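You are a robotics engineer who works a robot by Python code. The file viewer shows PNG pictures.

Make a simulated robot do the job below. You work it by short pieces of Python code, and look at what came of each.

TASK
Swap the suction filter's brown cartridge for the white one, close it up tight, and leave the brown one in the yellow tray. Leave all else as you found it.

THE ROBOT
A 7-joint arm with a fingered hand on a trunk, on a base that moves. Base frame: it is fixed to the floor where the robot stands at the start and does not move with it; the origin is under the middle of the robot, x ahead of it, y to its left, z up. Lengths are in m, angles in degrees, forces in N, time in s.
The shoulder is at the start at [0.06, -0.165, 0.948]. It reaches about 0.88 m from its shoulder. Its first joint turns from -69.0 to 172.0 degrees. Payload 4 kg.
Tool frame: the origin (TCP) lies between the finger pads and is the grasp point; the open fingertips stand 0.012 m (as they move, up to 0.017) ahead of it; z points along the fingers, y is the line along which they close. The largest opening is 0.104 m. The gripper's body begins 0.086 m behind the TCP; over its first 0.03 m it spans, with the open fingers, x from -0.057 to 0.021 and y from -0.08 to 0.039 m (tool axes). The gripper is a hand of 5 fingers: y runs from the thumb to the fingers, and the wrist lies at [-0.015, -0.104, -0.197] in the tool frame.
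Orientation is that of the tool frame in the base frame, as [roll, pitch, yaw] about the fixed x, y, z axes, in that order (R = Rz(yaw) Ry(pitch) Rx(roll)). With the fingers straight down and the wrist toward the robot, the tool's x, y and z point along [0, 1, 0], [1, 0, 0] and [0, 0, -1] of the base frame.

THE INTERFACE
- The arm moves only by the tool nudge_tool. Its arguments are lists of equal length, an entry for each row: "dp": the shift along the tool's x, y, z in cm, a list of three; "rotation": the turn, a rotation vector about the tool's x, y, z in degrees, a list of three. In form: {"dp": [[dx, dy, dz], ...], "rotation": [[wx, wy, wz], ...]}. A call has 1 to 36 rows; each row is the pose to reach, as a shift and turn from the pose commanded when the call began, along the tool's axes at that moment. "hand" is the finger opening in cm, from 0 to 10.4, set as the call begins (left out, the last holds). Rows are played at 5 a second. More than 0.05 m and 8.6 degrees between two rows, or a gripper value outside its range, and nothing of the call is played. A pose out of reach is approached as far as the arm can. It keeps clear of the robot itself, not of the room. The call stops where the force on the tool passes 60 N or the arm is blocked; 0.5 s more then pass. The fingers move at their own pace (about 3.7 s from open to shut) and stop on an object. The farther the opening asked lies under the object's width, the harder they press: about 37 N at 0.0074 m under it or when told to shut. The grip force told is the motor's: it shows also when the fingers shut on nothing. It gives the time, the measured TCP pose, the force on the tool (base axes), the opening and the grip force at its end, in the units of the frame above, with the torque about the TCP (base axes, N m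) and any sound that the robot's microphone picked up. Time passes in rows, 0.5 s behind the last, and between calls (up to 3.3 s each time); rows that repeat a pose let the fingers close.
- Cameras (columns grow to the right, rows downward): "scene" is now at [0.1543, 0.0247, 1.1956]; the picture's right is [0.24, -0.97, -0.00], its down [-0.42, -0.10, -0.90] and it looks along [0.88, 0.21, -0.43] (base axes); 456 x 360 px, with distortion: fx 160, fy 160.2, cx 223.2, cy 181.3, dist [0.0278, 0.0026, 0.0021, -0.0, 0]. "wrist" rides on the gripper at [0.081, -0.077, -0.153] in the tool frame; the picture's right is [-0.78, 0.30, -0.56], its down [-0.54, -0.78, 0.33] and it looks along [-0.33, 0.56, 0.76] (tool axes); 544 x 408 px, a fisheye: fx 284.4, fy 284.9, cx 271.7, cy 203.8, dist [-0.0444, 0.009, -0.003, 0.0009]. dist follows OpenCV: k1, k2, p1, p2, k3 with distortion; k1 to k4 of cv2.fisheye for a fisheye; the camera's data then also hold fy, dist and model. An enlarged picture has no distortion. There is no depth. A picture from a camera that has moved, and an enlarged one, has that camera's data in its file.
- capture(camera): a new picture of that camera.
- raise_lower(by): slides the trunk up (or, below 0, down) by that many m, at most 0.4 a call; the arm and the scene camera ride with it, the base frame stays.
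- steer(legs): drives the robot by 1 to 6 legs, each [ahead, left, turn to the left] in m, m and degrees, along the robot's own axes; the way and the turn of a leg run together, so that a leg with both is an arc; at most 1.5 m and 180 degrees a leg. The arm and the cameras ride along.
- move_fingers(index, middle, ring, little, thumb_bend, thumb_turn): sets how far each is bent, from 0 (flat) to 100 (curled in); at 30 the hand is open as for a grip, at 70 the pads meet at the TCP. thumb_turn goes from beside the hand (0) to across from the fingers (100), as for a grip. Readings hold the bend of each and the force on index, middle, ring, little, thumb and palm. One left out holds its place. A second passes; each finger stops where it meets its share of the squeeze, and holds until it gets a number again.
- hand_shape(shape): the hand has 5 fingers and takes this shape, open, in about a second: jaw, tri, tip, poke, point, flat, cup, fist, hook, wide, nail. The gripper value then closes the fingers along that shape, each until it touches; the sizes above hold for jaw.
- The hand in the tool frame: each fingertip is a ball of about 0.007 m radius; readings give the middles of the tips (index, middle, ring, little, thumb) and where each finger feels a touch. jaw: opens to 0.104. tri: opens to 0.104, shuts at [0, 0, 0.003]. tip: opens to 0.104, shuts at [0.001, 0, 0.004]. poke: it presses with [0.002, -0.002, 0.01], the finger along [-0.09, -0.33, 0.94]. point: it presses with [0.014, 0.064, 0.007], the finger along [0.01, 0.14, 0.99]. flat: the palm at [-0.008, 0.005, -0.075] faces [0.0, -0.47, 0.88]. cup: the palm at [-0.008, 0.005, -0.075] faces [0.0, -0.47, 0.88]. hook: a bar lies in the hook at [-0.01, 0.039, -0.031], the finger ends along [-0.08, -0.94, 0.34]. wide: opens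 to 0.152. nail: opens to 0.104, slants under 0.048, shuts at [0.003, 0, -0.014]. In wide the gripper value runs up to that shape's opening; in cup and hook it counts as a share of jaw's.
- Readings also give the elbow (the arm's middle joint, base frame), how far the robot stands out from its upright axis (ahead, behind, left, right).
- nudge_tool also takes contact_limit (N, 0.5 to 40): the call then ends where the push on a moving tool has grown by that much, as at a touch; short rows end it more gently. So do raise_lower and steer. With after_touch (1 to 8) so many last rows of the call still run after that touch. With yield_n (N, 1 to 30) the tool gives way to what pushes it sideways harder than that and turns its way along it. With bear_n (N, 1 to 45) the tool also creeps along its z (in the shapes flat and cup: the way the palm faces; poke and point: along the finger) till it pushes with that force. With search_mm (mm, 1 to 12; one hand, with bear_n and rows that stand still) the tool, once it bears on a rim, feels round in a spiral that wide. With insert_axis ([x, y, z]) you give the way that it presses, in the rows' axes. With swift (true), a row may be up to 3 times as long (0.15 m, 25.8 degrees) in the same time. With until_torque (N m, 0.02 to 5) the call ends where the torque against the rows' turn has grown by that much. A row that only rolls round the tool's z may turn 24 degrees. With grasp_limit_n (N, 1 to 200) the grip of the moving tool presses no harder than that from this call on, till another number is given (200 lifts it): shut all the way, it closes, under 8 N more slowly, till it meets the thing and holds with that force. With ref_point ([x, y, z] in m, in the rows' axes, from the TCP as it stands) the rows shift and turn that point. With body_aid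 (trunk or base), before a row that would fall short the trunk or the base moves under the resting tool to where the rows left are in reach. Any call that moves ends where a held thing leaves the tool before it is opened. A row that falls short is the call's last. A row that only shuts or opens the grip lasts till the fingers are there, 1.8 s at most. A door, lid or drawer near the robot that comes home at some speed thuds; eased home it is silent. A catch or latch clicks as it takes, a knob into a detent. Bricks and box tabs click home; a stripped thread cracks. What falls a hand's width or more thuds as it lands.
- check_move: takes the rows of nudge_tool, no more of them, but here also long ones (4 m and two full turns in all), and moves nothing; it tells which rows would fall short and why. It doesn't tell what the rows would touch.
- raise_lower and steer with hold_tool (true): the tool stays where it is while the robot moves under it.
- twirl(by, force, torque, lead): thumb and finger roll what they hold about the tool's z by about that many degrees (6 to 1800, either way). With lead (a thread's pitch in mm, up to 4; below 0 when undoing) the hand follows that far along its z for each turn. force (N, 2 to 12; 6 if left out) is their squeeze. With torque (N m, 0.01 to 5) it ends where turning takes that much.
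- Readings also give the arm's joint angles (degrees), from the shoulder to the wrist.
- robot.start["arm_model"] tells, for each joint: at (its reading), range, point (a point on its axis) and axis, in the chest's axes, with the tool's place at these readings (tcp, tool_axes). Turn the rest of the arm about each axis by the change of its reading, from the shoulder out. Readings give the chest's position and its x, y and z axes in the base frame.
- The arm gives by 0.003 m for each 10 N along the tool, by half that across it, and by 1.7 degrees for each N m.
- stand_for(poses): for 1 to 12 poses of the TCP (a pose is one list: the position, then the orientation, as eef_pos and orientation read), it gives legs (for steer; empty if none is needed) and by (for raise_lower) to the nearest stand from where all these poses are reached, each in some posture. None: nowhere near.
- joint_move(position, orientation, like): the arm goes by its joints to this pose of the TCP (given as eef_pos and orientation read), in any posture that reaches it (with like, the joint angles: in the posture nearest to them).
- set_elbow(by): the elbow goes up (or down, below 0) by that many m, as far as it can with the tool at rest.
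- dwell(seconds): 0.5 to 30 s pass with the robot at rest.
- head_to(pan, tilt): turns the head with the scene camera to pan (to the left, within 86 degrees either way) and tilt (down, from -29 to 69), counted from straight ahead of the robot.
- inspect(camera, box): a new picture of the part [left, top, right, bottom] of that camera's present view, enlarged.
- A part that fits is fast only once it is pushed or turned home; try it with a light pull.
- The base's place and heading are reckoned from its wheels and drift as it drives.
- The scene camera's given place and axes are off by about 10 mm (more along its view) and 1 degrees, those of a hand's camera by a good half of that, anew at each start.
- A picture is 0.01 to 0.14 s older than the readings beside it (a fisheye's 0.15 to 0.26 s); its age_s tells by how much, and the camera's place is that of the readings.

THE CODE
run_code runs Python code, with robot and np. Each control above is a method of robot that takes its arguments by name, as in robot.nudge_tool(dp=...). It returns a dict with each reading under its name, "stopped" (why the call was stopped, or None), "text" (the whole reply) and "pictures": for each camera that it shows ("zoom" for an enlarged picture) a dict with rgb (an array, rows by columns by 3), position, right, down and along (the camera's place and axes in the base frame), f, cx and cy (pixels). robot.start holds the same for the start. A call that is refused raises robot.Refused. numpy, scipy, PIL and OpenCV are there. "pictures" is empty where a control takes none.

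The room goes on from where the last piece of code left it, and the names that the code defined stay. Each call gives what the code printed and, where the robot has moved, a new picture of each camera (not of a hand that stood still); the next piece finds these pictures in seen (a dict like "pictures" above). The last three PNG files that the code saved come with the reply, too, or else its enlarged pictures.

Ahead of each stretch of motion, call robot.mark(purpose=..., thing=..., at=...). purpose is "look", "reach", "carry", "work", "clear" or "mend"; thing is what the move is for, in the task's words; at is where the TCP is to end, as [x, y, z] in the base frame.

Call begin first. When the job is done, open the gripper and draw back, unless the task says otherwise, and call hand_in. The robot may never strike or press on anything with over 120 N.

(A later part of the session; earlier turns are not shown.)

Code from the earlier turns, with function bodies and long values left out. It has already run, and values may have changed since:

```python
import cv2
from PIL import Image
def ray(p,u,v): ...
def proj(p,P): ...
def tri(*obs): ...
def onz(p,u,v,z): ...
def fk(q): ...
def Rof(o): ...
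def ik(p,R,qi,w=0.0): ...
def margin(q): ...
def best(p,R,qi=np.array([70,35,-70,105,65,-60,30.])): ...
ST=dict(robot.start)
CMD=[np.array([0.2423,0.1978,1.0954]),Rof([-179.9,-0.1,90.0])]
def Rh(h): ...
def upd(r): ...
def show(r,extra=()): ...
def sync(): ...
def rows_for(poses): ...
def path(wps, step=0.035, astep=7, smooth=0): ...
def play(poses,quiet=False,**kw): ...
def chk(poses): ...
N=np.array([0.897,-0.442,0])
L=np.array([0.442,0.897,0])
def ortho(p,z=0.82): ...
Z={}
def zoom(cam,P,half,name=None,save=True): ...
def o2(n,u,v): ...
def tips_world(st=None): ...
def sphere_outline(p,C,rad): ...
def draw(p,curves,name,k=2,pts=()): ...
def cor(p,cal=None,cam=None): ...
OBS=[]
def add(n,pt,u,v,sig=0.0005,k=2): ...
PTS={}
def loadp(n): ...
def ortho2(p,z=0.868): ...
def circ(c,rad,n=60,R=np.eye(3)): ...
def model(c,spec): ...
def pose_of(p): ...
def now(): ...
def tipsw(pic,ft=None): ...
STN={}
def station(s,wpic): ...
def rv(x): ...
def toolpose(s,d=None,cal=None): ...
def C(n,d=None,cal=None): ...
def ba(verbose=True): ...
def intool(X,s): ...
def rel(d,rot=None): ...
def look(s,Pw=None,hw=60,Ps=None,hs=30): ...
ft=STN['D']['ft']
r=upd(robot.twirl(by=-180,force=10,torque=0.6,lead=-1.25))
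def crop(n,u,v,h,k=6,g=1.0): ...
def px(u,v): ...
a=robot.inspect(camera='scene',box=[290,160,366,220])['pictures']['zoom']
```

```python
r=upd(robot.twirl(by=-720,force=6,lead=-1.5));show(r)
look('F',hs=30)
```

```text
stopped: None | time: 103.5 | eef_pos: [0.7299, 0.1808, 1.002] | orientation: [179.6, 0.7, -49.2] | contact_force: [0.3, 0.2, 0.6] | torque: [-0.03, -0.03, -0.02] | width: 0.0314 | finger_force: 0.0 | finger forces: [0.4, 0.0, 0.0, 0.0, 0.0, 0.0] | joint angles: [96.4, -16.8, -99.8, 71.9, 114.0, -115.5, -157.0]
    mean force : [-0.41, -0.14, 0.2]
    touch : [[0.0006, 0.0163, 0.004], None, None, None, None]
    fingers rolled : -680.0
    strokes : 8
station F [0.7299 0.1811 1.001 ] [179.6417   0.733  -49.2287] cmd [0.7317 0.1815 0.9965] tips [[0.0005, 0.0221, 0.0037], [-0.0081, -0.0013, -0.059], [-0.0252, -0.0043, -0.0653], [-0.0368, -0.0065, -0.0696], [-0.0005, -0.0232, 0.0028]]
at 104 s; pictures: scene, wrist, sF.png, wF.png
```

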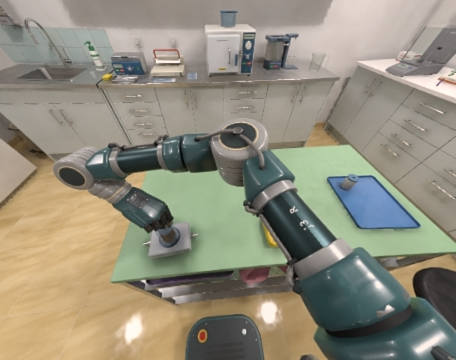

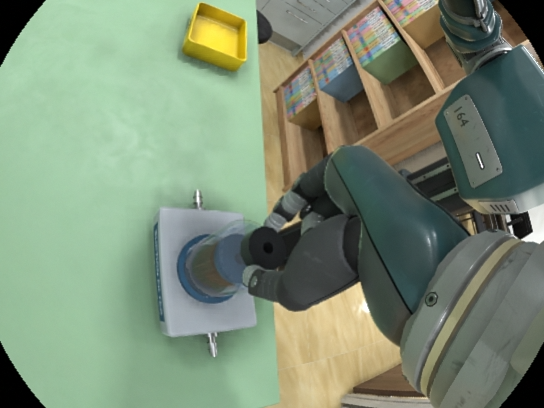

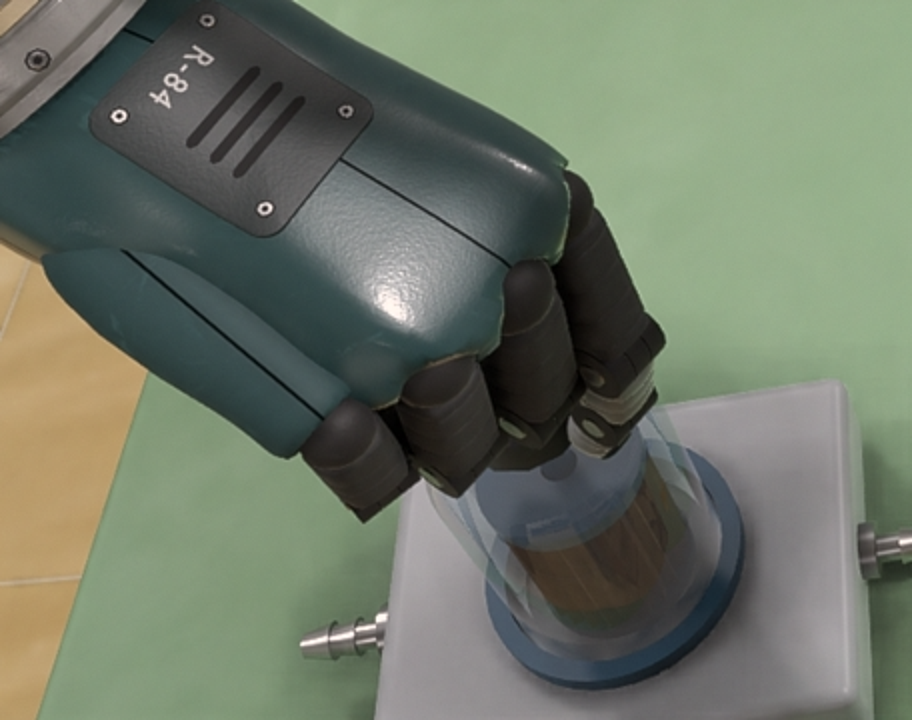

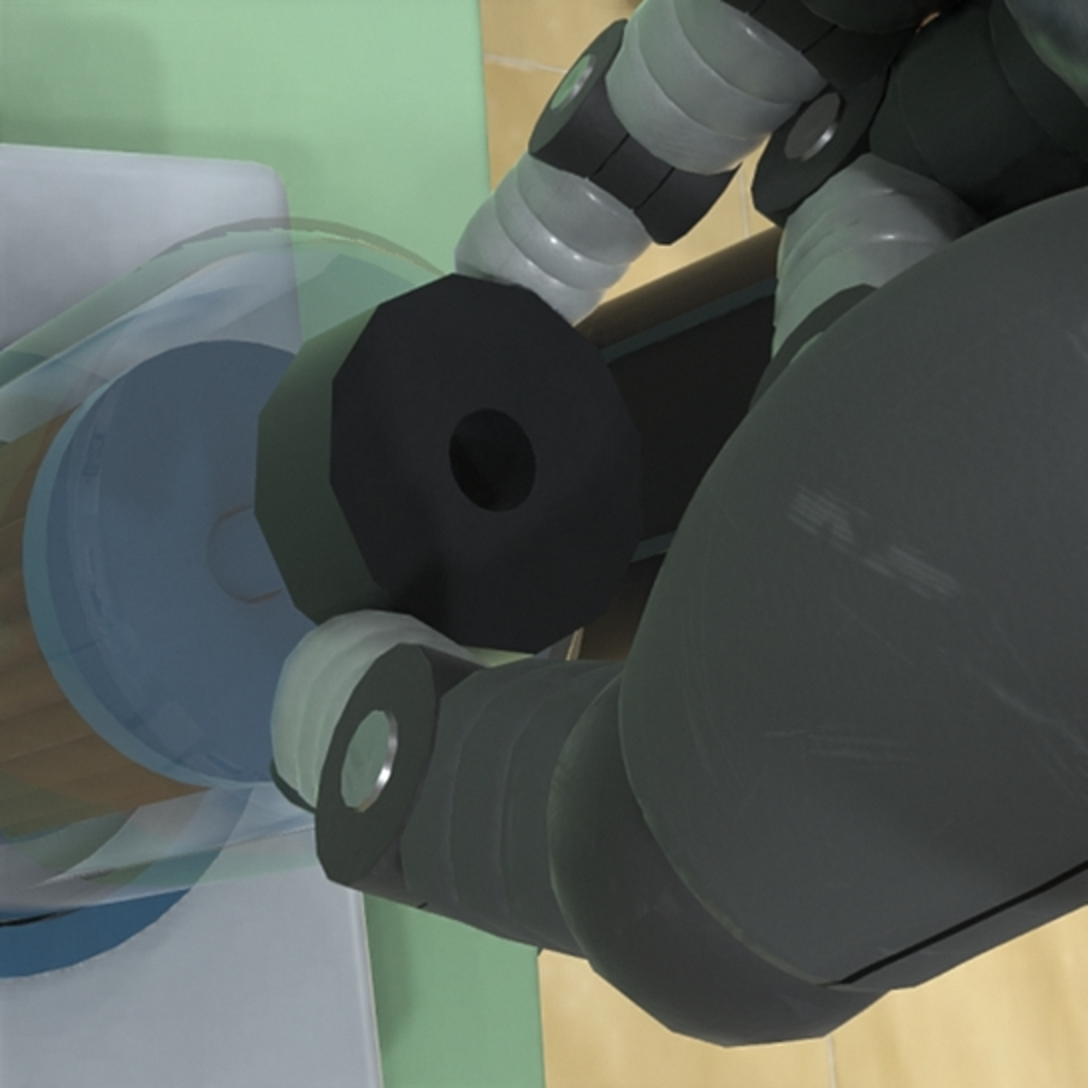

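```python
print(r['text'])
a=robot.inspect(camera='scene',box=[318,155,380,212])['pictures']['zoom'];Z['sFw']=dict(a,cam='scene',st='F');draw(a,[],'a')
a=robot.inspect(camera='wrist',box=[110,215,220,330])['pictures']['zoom'];im=np.rot90(np.array(a['rgb']),1);Image.fromarray(cv2.resize(im[250:360],None,fx=2,fy=6,interpolation=cv2.INTER_CUBIC)).save('b.png')
a=robot.inspect(camera='wrist',box=[130,180,310,364])['pictures']['zoom'];Z['wF2']=dict(a,cam='wrist',st='F');draw(a,[],'c');
a=robot.inspect(camera='wrist',box=[170,0,260,85])['pictures']['zoom'];Z['wFy']=dict(a,cam='wrist',st='F')
```

```text
time: 103.5
eef_pos: [0.7299, 0.1808, 1.002]
orientation: [179.6, 0.7, -49.2]
contact_force: [0.3, 0.2, 0.6]
mean force: [-0.41, -0.14, 0.2]
torque: [-0.03, -0.03, -0.02]
width: 0.0314
finger_force: 0.0
shape: tip
bend: [57.0, 100.0, 100.0, 100.0, 57.0, 100.0]
finger forces: [0.4, 0.0, 0.0, 0.0, 0.0, 0.0]
fingertips: [[0.0005, 0.0221, 0.0037], [-0.0081, -0.0013, -0.059], [-0.0252, -0.0043, -0.0653], [-0.0368, -0.0065, -0.0696], [-0.0005, -0.0232, 0.0028]]
touch: [[0.0006, 0.0163, 0.004], -, -, -, -]
joint angles: [96.4, -16.8, -99.8, 71.9, 114.0, -115.5, -157.0]
elbow: [0.6343, -0.0065, 1.2459]
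trunk travel left (down, up): [-0.71, 0.2]
robot x, y, heading: [0.3114, 0.1998, -25.8]
stands out: [0.463, 0.24, 0.322, 0.24]
chest position: [0.3155, 0.1956, 1.2148]
chest axes: [[0.9016, -0.4326, -0.0026], [0.4326, 0.9016, -0.0001], [0.0024, -0.001, 1.0]]
head pan, tilt: [-4.9, 48.0]
fingers rolled: -680.0
strokes: 8
at 104 s; pictures: a.png, b.png, c.png
```

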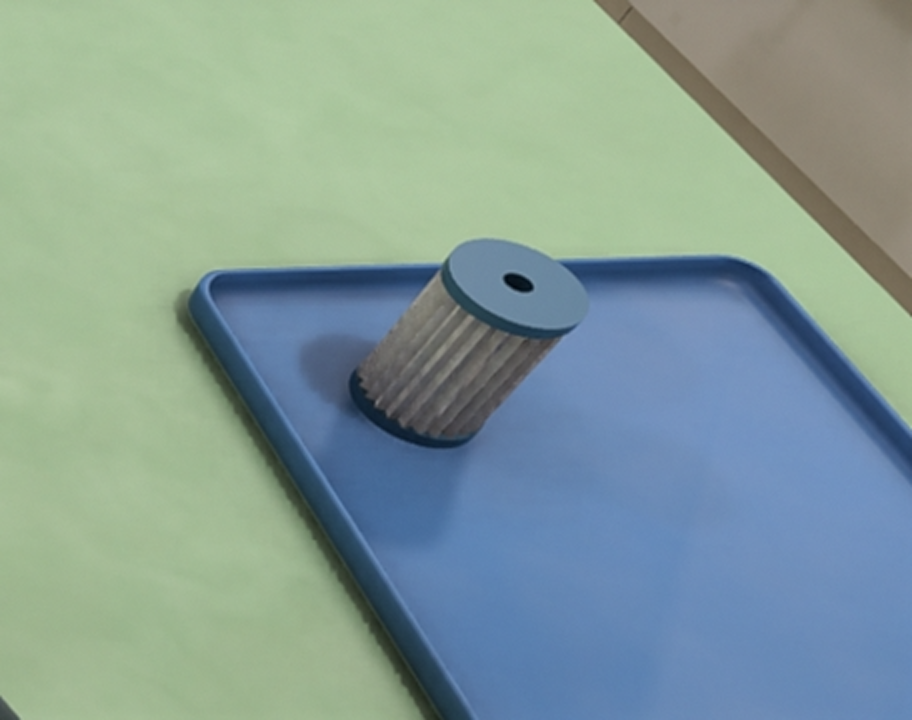

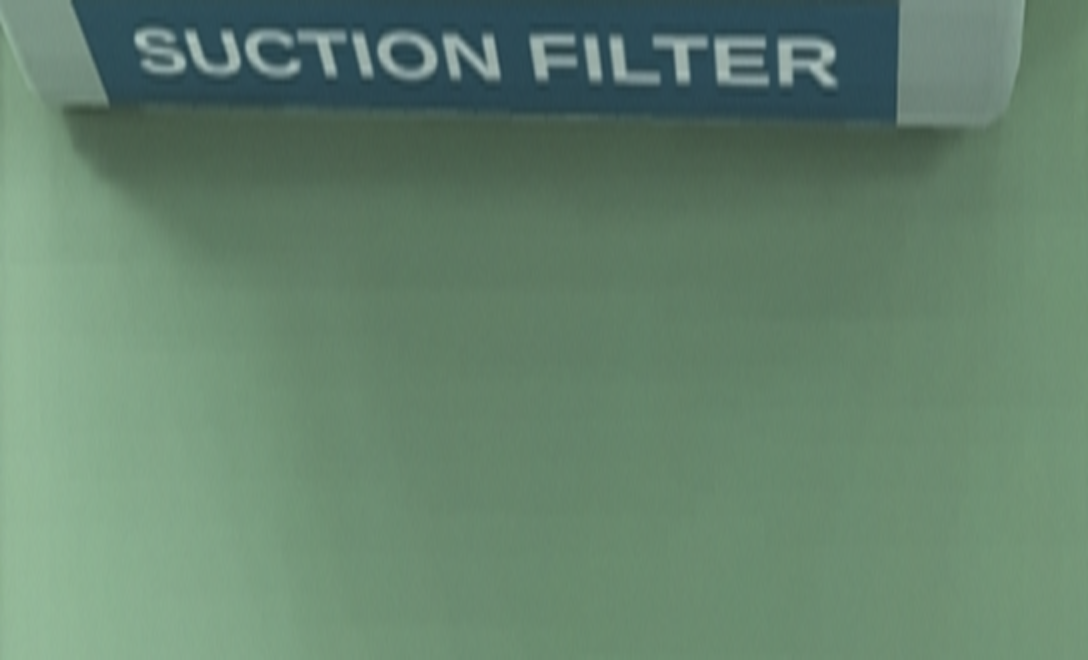

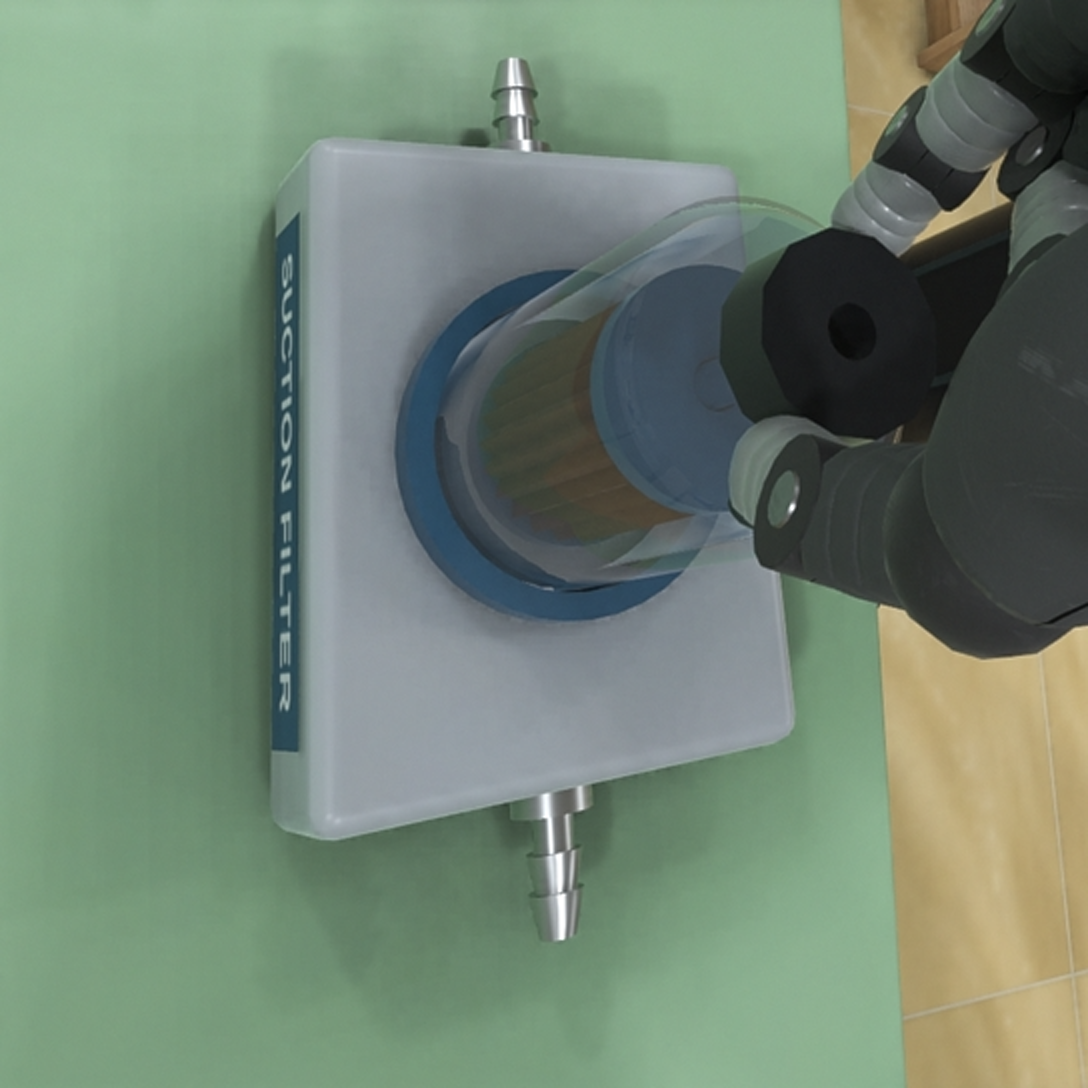

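```python
add('wF2','bL',561,938,0.001);add('wF2','bR',511,61,0.001);add('sF','bL',303,649,0.001)
add('wF',STN['F']['ft'][0],531,262,0.0008)
ba()
for z in (1.000,1.002,1.004,1.006): print(z,onz(C('wF'),*px(492,460),z))
print('nut in tool F',intool(onz(C('wF'),*px(492,460),1.004),'F'))
for z in (0.925,0.93,0.935): 
    X=onz(C('sFw'),*px(518,282),z);print('white',X,X@N,X@L)
X=onz(C('sFw'),*px(518,282),0.93)
draw(C('sFw'),model(X,[(0,0.0205),(-0.064,0.0205),(0,0.0045)]),'a')
c=PTS['nut'];spec=[(0.004,0.0155),(-0.021,0.0285),(-0.038,0.0205),(-0.096,0.035),(-0.096,0.030)]
draw(C('wF2'),model(c,spec),'b');draw(C('s0'),model(c,spec),'c',3);
print('table', tri((C('s0'),253,312),(C('w0'),246,491)))
```

```text
{'scene': array([-0.0061, -0.0099, -0.003 , -0.0008, -0.0156, -0.0127]), 'wrist': array([ 0.0033,  0.0038, -0.0095, -0.0002,  0.0065,  0.0025]), 'odo': array([-0.0033, -0.0022,  0.0019])}
res [('wB', 'nut', 1.7, 1.0), ('wB', 'bL', 2.2, 1.2), ('wB', 'cFR', -0.4, 1.4), ('wB', 't', 1.5, -0.1)]
{'0': [0.0, -0.0, 0.1], 'A': [-0.5, 0.3, -0.2], 'B': [0.8, -0.8, 0.0], 'C': [0.0, 0.3, 0.2], 'D': [-0.4, 0.4, -0.1], 'F': [-0.1, -0.1, -0.1]}
bL [0.7597 0.2679 0.8814] [0.0008 0.0009 0.0019]
bR [0.7002 0.0954 0.8812] [0.0009 0.0008 0.0019]
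cFR [0.754  0.1066 0.896 ] [0.0014 0.0008 0.0024]
nut [0.7299 0.1811 0.9997] [0.0008 0.0006 0.0014]
1.0 [0.7276 0.1812 1.    ]
1.002 [0.7291 0.1811 1.002 ]
1.004 [0.7306 0.181  1.004 ]
1.006 [0.7321 0.181  1.006 ]
nut in tool F [ 0.0004 -0.0005 -0.0031]
white [ 0.587  -0.5843  0.925 ] 0.7847879838713216 -0.2646255141493651
white [ 0.5856 -0.5772  0.93  ] 0.7804135066963712 -0.2589134606650482
white [ 0.5842 -0.5701  0.935 ] 0.7760390295214208 -0.2532014071807317
table (array([0.6651, 0.1398, 0.8639]), [0.0001, 0.0001])
at 104 s; pictures: a.png, b.png, c.png
```

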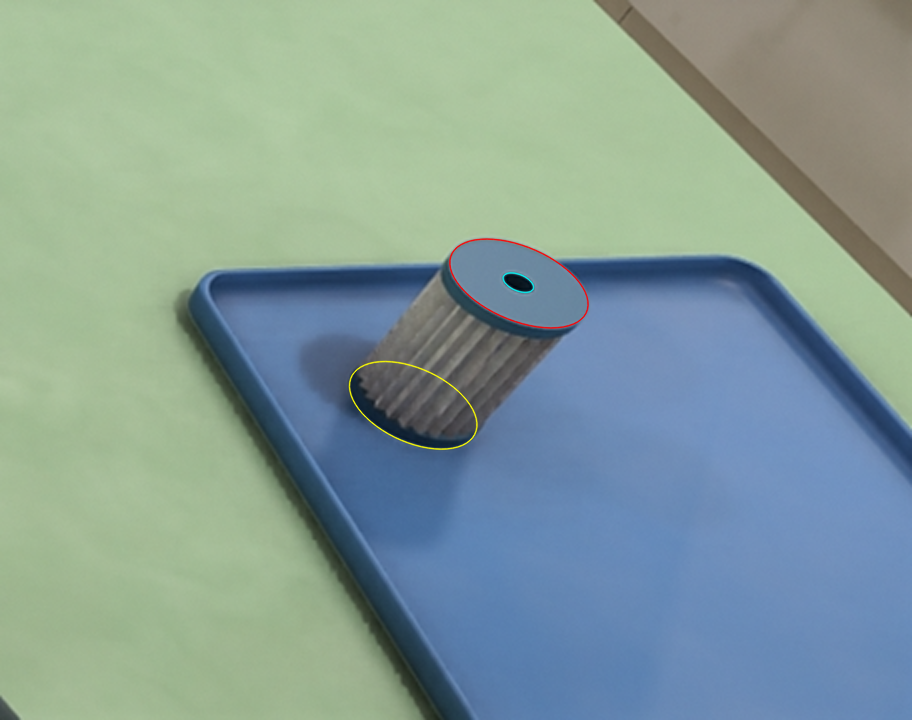

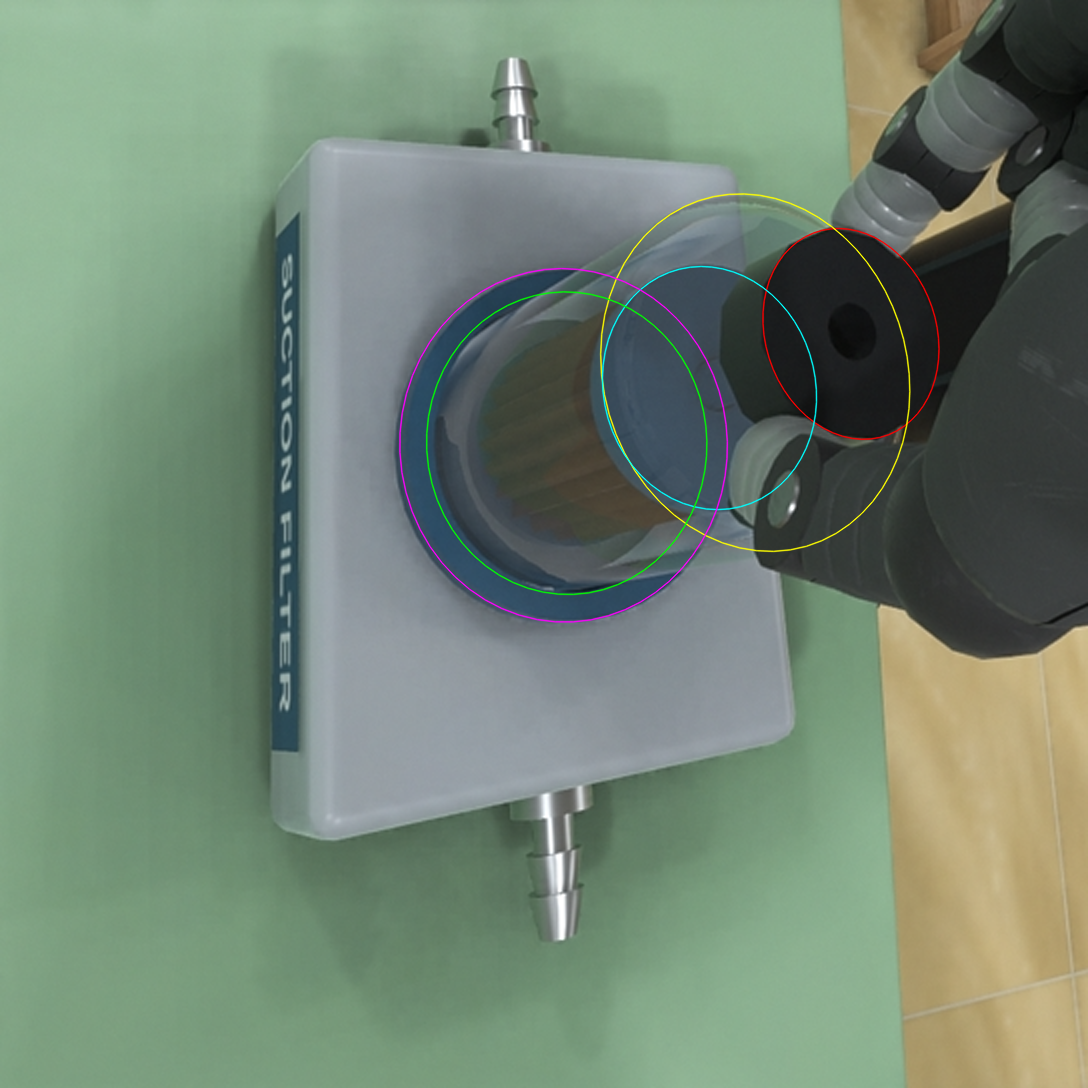

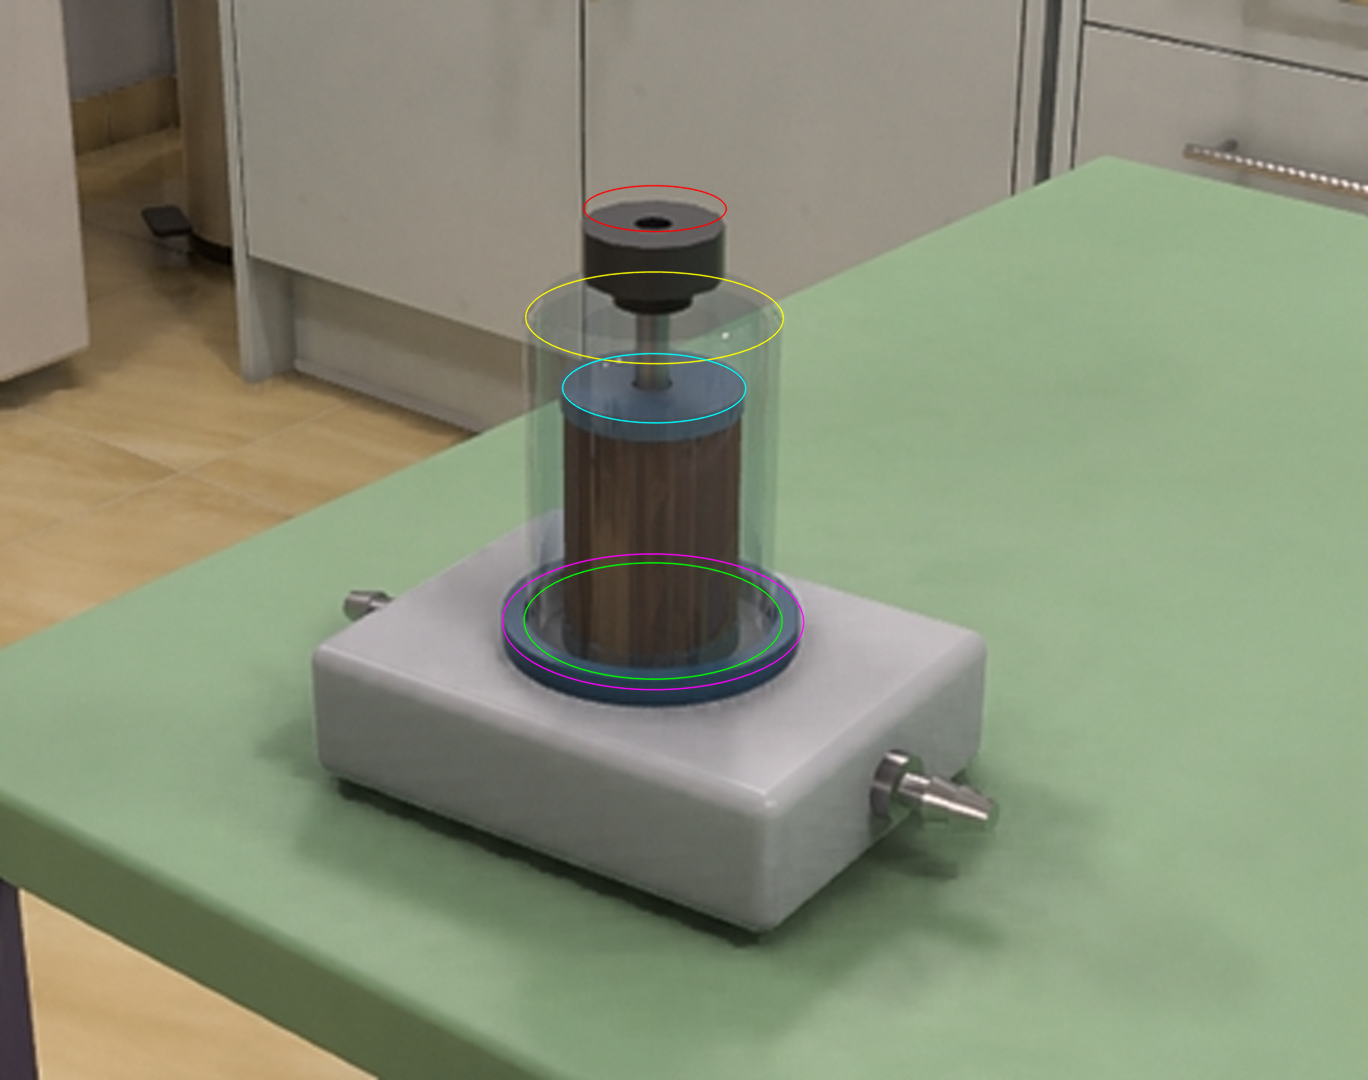

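```python
sync()
AXY=np.array([0.7299,0.1811])
def hd(): 
    y=Rof(ST['orientation'])[:,1];return np.degrees(np.arctan2(y[1],y[0]))
def turn_rows(h0,h1,p,per=18):
    n=int(np.ceil(abs(h1-h0)/per));p0=CMD[0].copy()
    return [(p0+(np.array(p)-p0)*i/n,Rh(h0+(h1-h0)*i/n)) for i in range(1,n+1)]
h0=hd()%360;print(h0)
p=np.array([*AXY,1.0008])
P=[(p,Rh(h0-2)),(p,Rh(h0-9))]+[(p,Rh(h)) for h in np.linspace(h0-9,50,10)[1:]]+[(p,Rh(45))]
r=play(P,hand=4.0)
r=upd(robot.twirl(by=-1800,force=6,lead=-1.5));print(r['text'])
look('G',hs=30)
```

```text
220.804886879716
stopped: None | time: 107.2 | eef_pos: [0.7308, 0.1801, 0.9996] | orientation: [179.8, -0.1, 134.9] | contact_force: [0.2, -0.4, 1.3] | torque: [0.0, 0.01, 0.03] | width: 0.0402 | finger_force: 0.1 | finger forces: [0.1, 0.1, 0.0, 0.1, 0.0, 0.1] | joint angles: [115.1, 12.2, -117.3, 117.5, 73.0, -30.0, 48.1]
    joints allow a turn about the tool's z of : [150.0, 0.0]
time: 173.7
eef_pos: [0.7297, 0.1793, 1.0026]
orientation: [179.5, 0.7, 114.8]
contact_force: [-0.6, -0.3, -0.1]
mean force: [0.22, 0.44, -0.03]
torque: [-0.04, 0.0, -0.04]
width: 0.0345
finger_force: 0.0
shape: tip
bend: [55.0, 93.0, 97.0, 97.0, 57.0, 100.0]
finger forces: [0.0, 0.1, 0.0, 0.1, 0.0, 0.0]
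fingertips: [[-0.0006, 0.0266, 0.0036], [-0.0094, -0.0041, -0.0474], [-0.0248, -0.0057, -0.0574], [-0.0366, -0.0083, -0.0634], [0.0, -0.0259, 0.0028]]
joint angles: [84.4, 15.6, -88.2, 121.6, 53.4, -72.9, 59.2]
elbow: [0.5592, -0.1886, 1.1831]
trunk travel left (down, up): [-0.711, 0.199]
robot x, y, heading: [0.3114, 0.1998, -25.8]
stands out: [0.458, 0.24, 0.24, 0.299]
chest position: [0.3133, 0.1944, 1.2159]
chest axes: [[0.9015, -0.4327, -0.0025], [0.4327, 0.9015, 0.0011], [0.0018, -0.0021, 1.0]]
head pan, tilt: [-4.9, 48.0]
fingers rolled: -460.0
strokes: 8
station G [0.7299 0.1797 1.003 ] [179.4013   0.6964 114.7919] cmd [0.7299 0.1811 1.0008] tips [[-0.0006, 0.0266, 0.0036], [-0.0094, -0.0041, -0.0474], [-0.0248, -0.0057, -0.0574], [-0.0366, -0.0083, -0.0634], [0.0, -0.0259, 0.0028]]
at 174 s; pictures: scene, wrist, sG.png, wG.png
```

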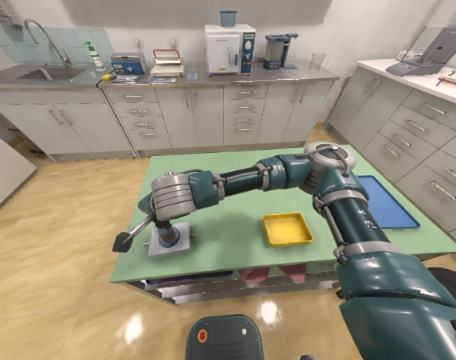

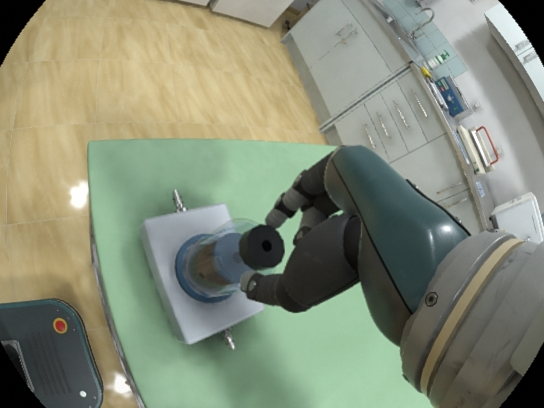

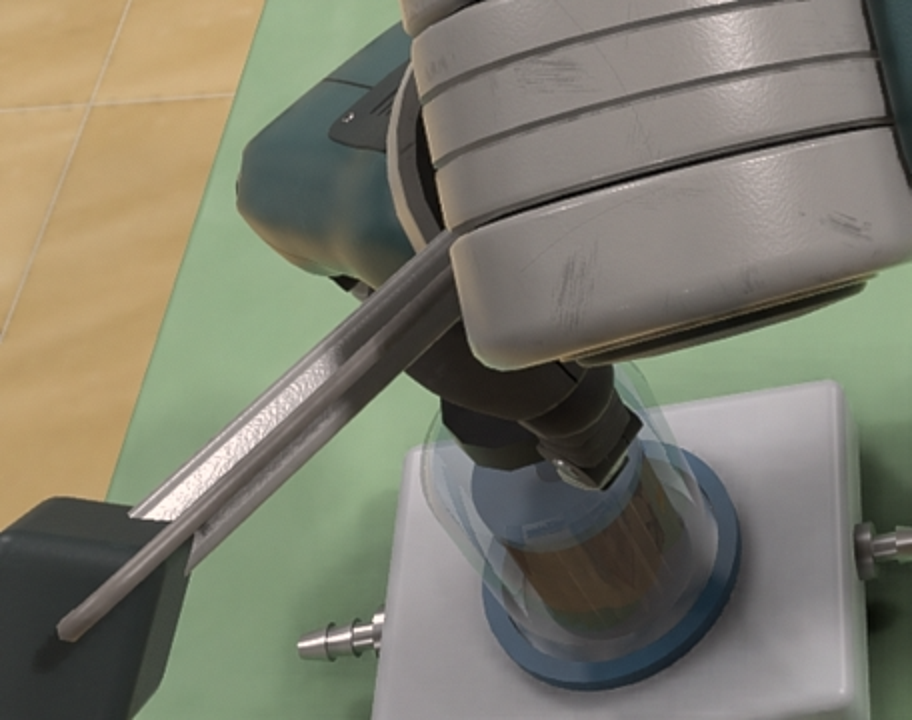

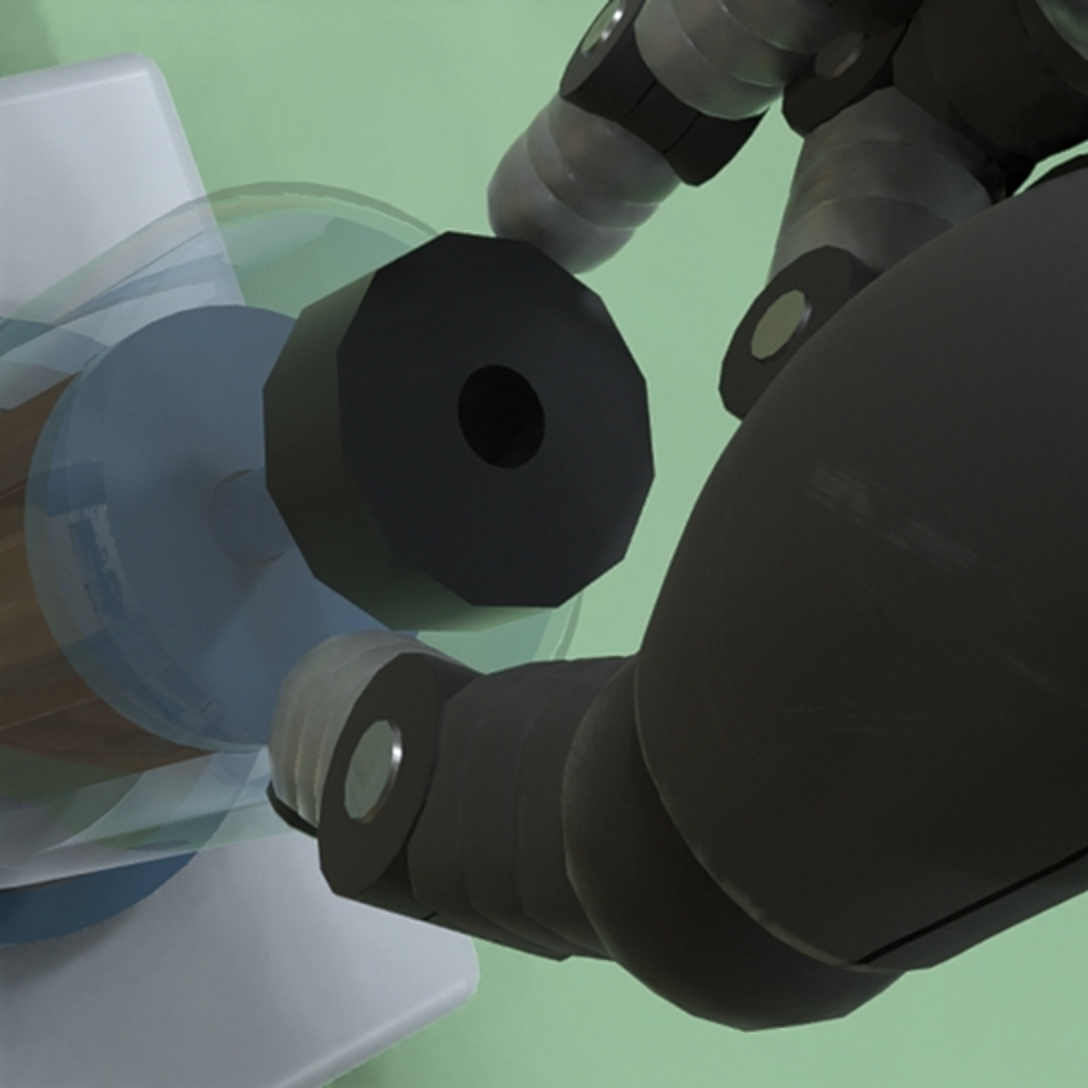

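```python
def height(n,ringL,top):
    p=C(n);o,d=ray(p,*px(*top));u=d[:2]/np.linalg.norm(d[:2])
    a=onz(p,*px(*ringL),0.962)[:2]+0.0044*u
    t=((a-o[:2])@u)/np.linalg.norm(d[:2]);X=o+t*d
    return a,X,intool(X,Z[n]['st'])
for n,ringL,top in (('wD',(265,535),(532,454)),('wE',(239,538),(509,459)),('wF',(207,549),(492,460)),('wG',(209,512),(501,416))):
    print(n,*height(n,ringL,top))
Image.fromarray(np.vstack([np.hstack([crop('wD',330,540,70,4),crop('wE',304,540,70,4)]),np.hstack([crop('wF',272,552,70,4),crop('wG',274,516,70,4)])])).save('a.png')
```

```text
wD [0.7291 0.1826] [0.7302 0.1812 0.9993] [-0.0039  0.0009 -0.0022]
wE [0.7302 0.1842] [0.7312 0.1827 1.0003] [-0.0006 -0.0012 -0.0017]
wF [0.7293 0.1794] [0.7294 0.1811 1.0024] [-0.0004  0.0003 -0.0015]
wG [0.7312 0.1826] [0.7307 0.181  1.0042] [ 0.0008  0.0013 -0.0012]
at 174 s; pictures: a.png
```

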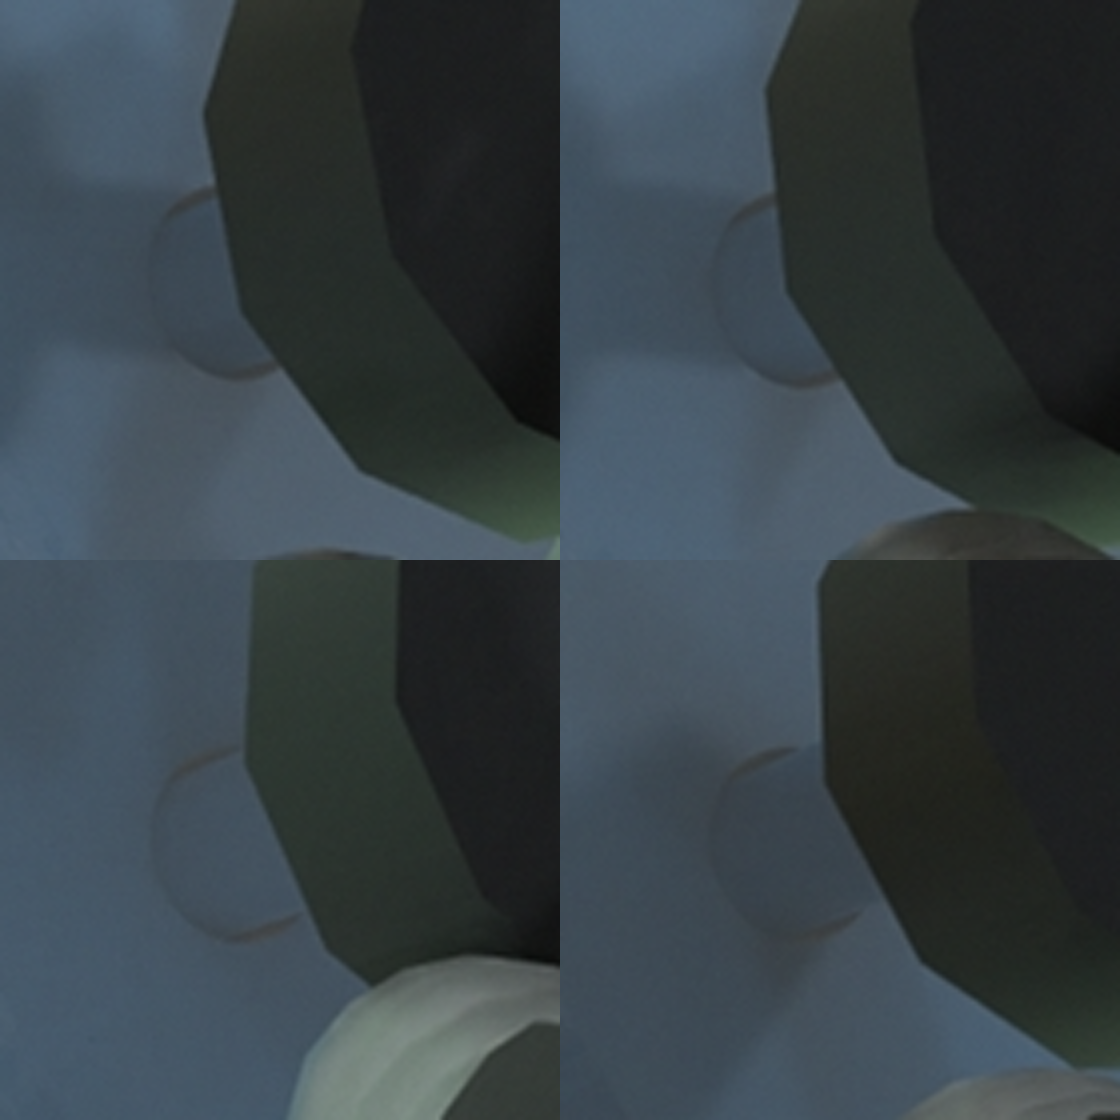

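```python
sync();CMD[0]=STN['G']['p'].copy()
AXY=np.array([0.7303,0.1811]);zn=1.0042  # nut top
def ease(n): 
    u=np.arange(1,n+1)/n;return u-0.35*np.sin(2*np.pi*u)/(2*np.pi)
def brief(r,t=''): print(t,r['stopped'],r['time'],r['eef_pos'],r['orientation'],'F',r['contact_force'],'mean',r.get('mean force'),'T',r['torque'],'w',r['width'],r['finger forces'],r.get('touch'),r.get('sound',''),r['joint angles'])
H0,H1=25,185
p=np.array([*AXY,zn-0.0027])
r=play([(p,Rh(H0))],quiet=True);brief(r,'centre')
r=play([(p,Rh(H0))],hand=0,grasp_limit_n=8,quiet=True);brief(r,'grip')
P=[(p+[0,0,0.0016*u],Rh(H0+(H1-H0)*u)) for u in ease(11)];P+=[P[-1]]*2
r=play(P,quiet=True);brief(r,'turn');print(r['text'])
```

```text
centre None 174.2 [0.7305, 0.1817, 1.001] [179.8, 0.2, 114.8] F [-0.3, 0.2, 1.0] mean None T [0.02, 0.01, 0.0] w 0.0345 [0.0, 0.0, 0.0, 0.1, 0.0, 0.0] None  [84.2, 15.5, -88.1, 121.3, 53.7, -72.7, 59.2]
grip None 176.2 [0.7308, 0.1815, 1.001] [179.5, 0.2, 114.9] F [0.3, 0.8, 0.2] mean [0.77, -0.13, 0.02] T [0.03, -0.02, -0.01] w 0.0262 [7.4, 0.0, 0.0, 0.1, 7.3, 0.0] [[0.0009, 0.0146, 0.0041], None, None, None, [0.0007, -0.0157, 0.0033]]  [84.2, 15.5, -88.1, 121.4, 53.7, -72.7, 59.2]
turn None 179.0 [0.731, 0.1816, 1.0033] [180.0, 0.1, -84.7] F [-1.8, 0.2, 0.4] mean [-1.79, -1.27, -0.05] T [0.01, 0.01, 0.01] w 0.0261 [8.4, 0.1, 0.0, 0.1, 7.1, 0.0] [[0.0005, 0.0162, 0.0047], None, None, None, [0.0, -0.016, 0.0027]]  [90.3, -11.4, -92.9, 68.9, 120.6, -110.7, -125.8]
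time: 179.0
eef_pos: [0.731, 0.1816, 1.0033]
orientation: [180.0, 0.1, -84.7]
contact_force: [-1.8, 0.2, 0.4]
mean force: [-1.79, -1.27, -0.05]
torque: [0.01, 0.01, 0.01]
width: 0.0261
finger_force: 8.6
shape: tip
bend: [59.0, 100.0, 100.0, 100.0, 59.0, 100.0]
finger forces: [8.4, 0.1, 0.0, 0.1, 7.1, 0.0]
fingertips: [[-0.0001, 0.0195, 0.0043], [-0.0081, -0.0024, -0.0587], [-0.0249, -0.0043, -0.0649], [-0.0367, -0.0058, -0.071], [-0.0006, -0.0205, 0.0027]]
touch: [[0.0005, 0.0162, 0.0047], -, -, -, [0.0, -0.016, 0.0027]]
joint angles: [90.3, -11.4, -92.9, 68.9, 120.6, -110.7, -125.8]
elbow: [0.6305, -0.0425, 1.2202]
joints allow a turn about the tool's z of: [120.0, -50.0]
trunk travel left (down, up): [-0.711, 0.199]
robot x, y, heading: [0.3113, 0.1998, -25.8]
stands out: [0.519, 0.24, 0.286, 0.24]
chest position: [0.314, 0.1957, 1.2169]
chest axes: [[0.9015, -0.4328, -0.0027], [0.4328, 0.9015, 0.0004], [0.0023, -0.0015, 1.0]]
head pan, tilt: [-4.9, 48.0]
at 179 s; pictures: scene, wrist
```

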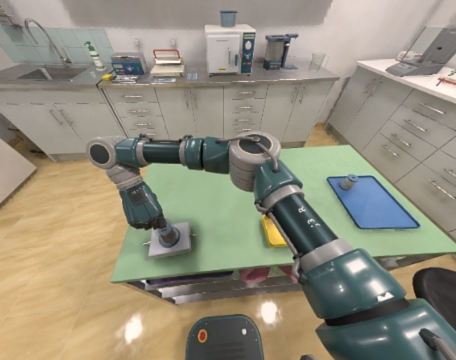

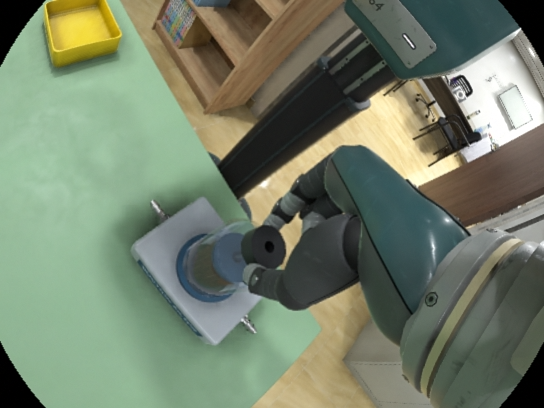

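```python
p1=CMD[0].copy()
P=[(p1+[0,0,d],Rh(H1)) for d in (0.001,0.002,0.002,0.002)]
r=play(P,quiet=True);brief(r,'pull')
look('H')
```

```text
pull None 180.2 [0.73, 0.1816, 1.0066] [180.0, 0.1, -84.9] F [-0.5, -0.9, 0.1] mean [-0.93, -0.42, -0.54] T [-0.02, -0.02, -0.04] w 0.0261 [8.4, 0.0, 0.0, 0.0, 7.2, 0.1] [[0.0002, 0.0152, 0.004], None, None, None, [0.0003, -0.0155, 0.0037]]  [90.4, -11.3, -92.7, 69.1, 120.7, -110.7, -125.5]
station H [0.7297 0.1818 1.0064] [179.9728   0.0472 -84.9541] cmd [0.7303 0.1811 1.0051] tips [[-0.0001, 0.0195, 0.0043], [-0.0081, -0.0024, -0.0587], [-0.0249, -0.0043, -0.0649], [-0.0367, -0.0058, -0.071], [-0.0006, -0.0205, 0.0027]]
at 180 s; pictures: scene, wrist, sH.png, wH.png
```

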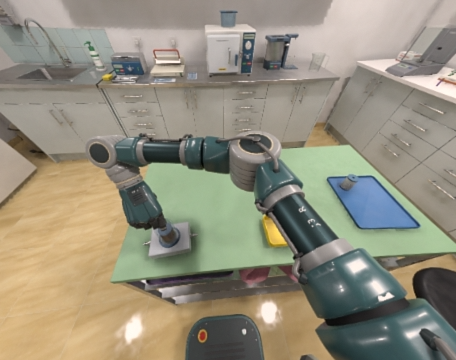

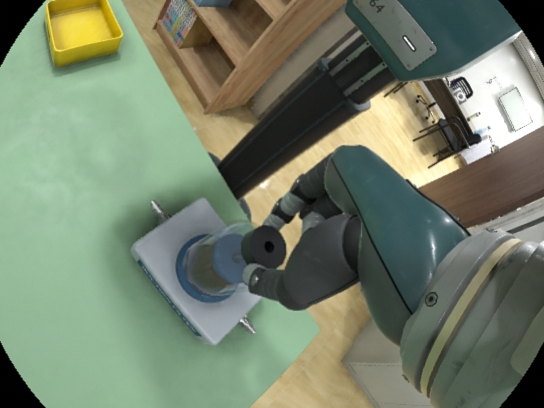

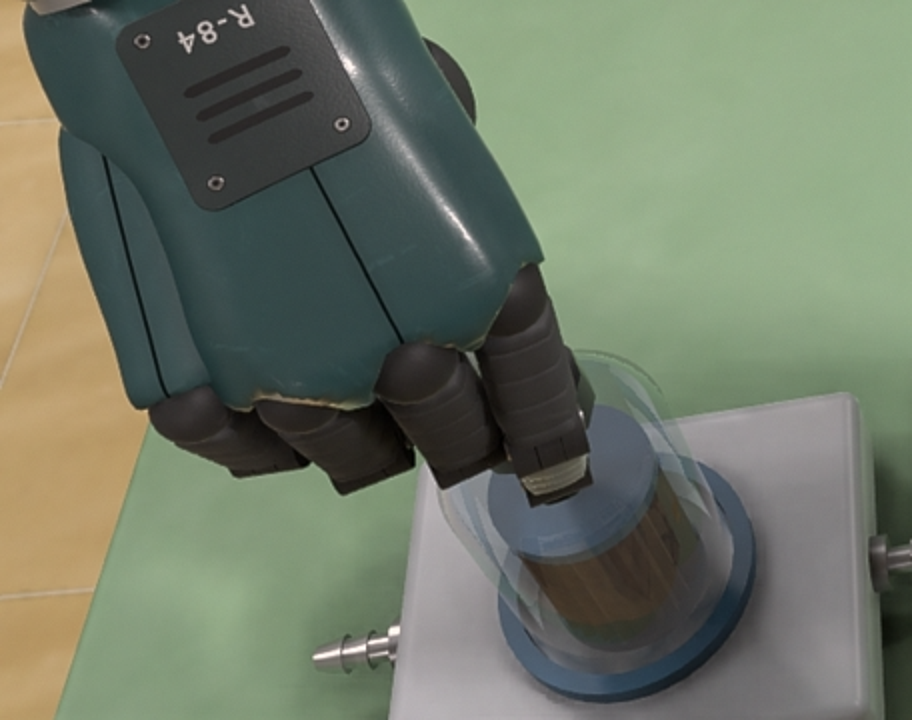

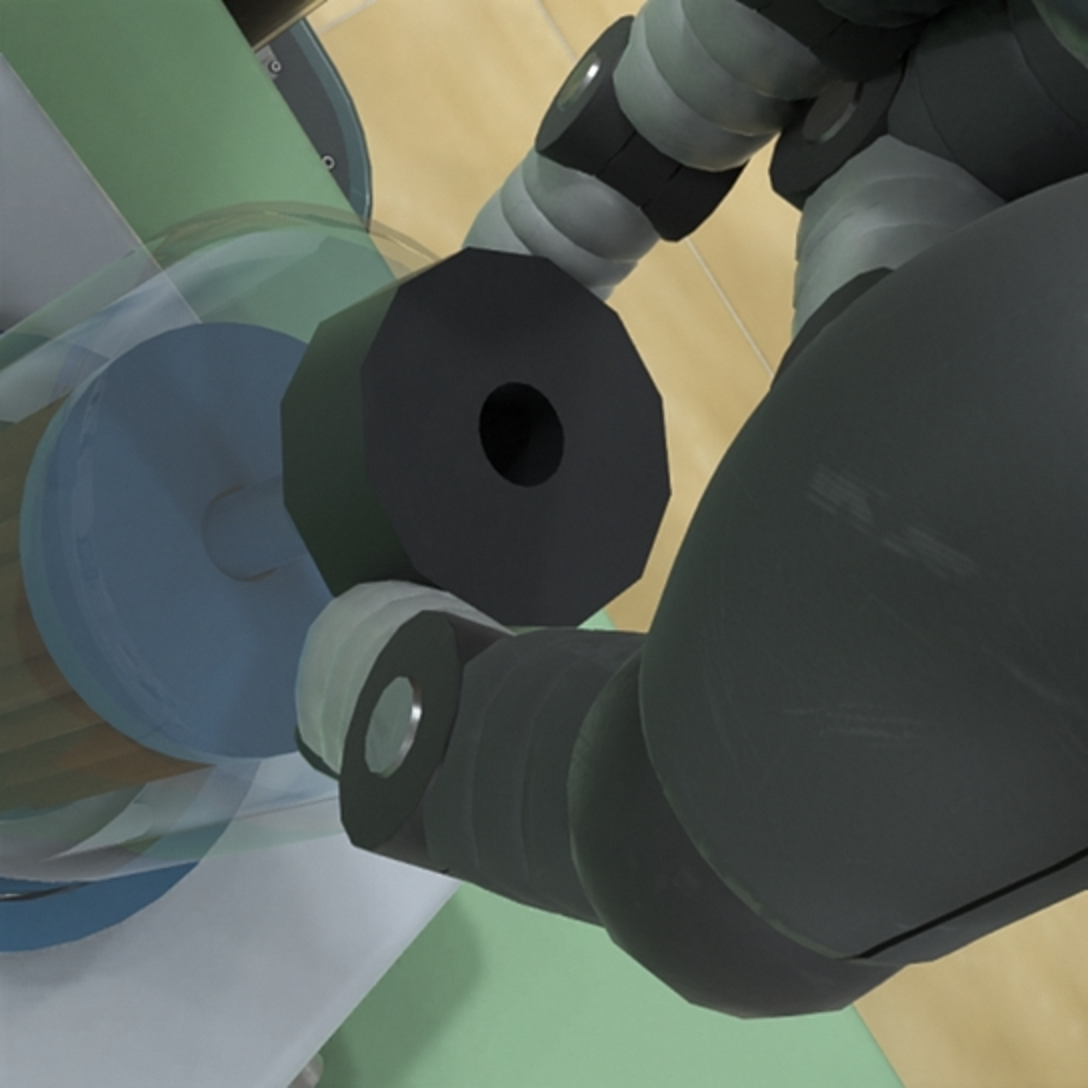

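```python
print(height('wH',(203,527),(521,434)))
NP=(0.63*N+0.31*L)[:2]
robot.mark(purpose='carry',thing="suction filter's nut",at=[*NP,0.878])
p1=CMD[0].copy()
P=[(p1+[0,0,d],Rh(H1)) for d in (0.004,0.010,0.018)]
sv=[CMD[0].copy(),CMD[1]];CMD[0]=P[-1][0]
P+=path([(p1+[0,0,0.04],Rh(H1-20)),([*(0.3*AXY+0.7*NP),1.02],Rh(110)),([*NP,0.93],Rh(78)),([*NP,0.892],Rh(70))],step=0.03,astep=8,smooth=1.5)
CMD[0]=sv[0];chk(P)
r=play(P,quiet=True);brief(r)
r=play([rel([0,0,d]) for d in np.arange(0.002,0.0241,0.002)],contact_limit=2,quiet=True);brief(r)
look('I')
```

```text
(array([0.7272, 0.18  ]), array([0.7289, 0.1821, 1.0091]), array([-0.0004,  0.0008, -0.0027]))
21 rows: every row is in reach
fingertips at the last pose, as now bent (base frame): [[0.71, 0.018, 0.889], [0.71, -0.005, 0.952], [0.725, -0.013, 0.958], [0.736, -0.018, 0.964], [0.696, -0.02, 0.89]]
 None 184.8 [0.7026, 0.0002, 0.8937] [180.0, 0.0, 159.7] F [0.6, 0.4, 0.0] mean None T [0.0, 0.01, 0.03] w 0.026 [7.7, 0.0, 0.1, 0.0, 7.7, 0.0] [[0.0, 0.0154, 0.0044], None, None, None, [-0.0001, -0.0154, 0.0028]]  [85.2, 42.7, -105.7, 107.7, 105.4, -42.5, -42.6]
 stopped in row 11: the force on the tool changed by as much as was asked; the commanded pose now lies on the row's line, as far along as the tool got 187.6 [0.7028, -0.0008, 0.8746] [-179.9, 0.1, 160.0] F [-0.4, 0.8, 2.2] mean None T [-0.02, -0.02, 0.01] w 0.0261 [8.2, 0.1, 0.1, 0.0, 8.2, 0.0] [[-0.0001, 0.0137, 0.0042], None, None, None, [0.0001, -0.0168, 0.0034]]  [82.8, 42.3, -105.9, 106.1, 104.5, -41.5, -44.2]
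station I [ 0.7027 -0.0009  0.8742] [-179.9737    0.1148  159.9398] cmd [ 0.7028 -0.0008  0.8746] tips [[-0.0006, 0.0171, 0.004], [-0.0081, -0.0024, -0.0587], [-0.0249, -0.0043, -0.0649], [-0.0367, -0.0058, -0.071], [0.0003, -0.0224, 0.0033]]
at 188 s; pictures: scene, wrist, sI.png, wI.png
```

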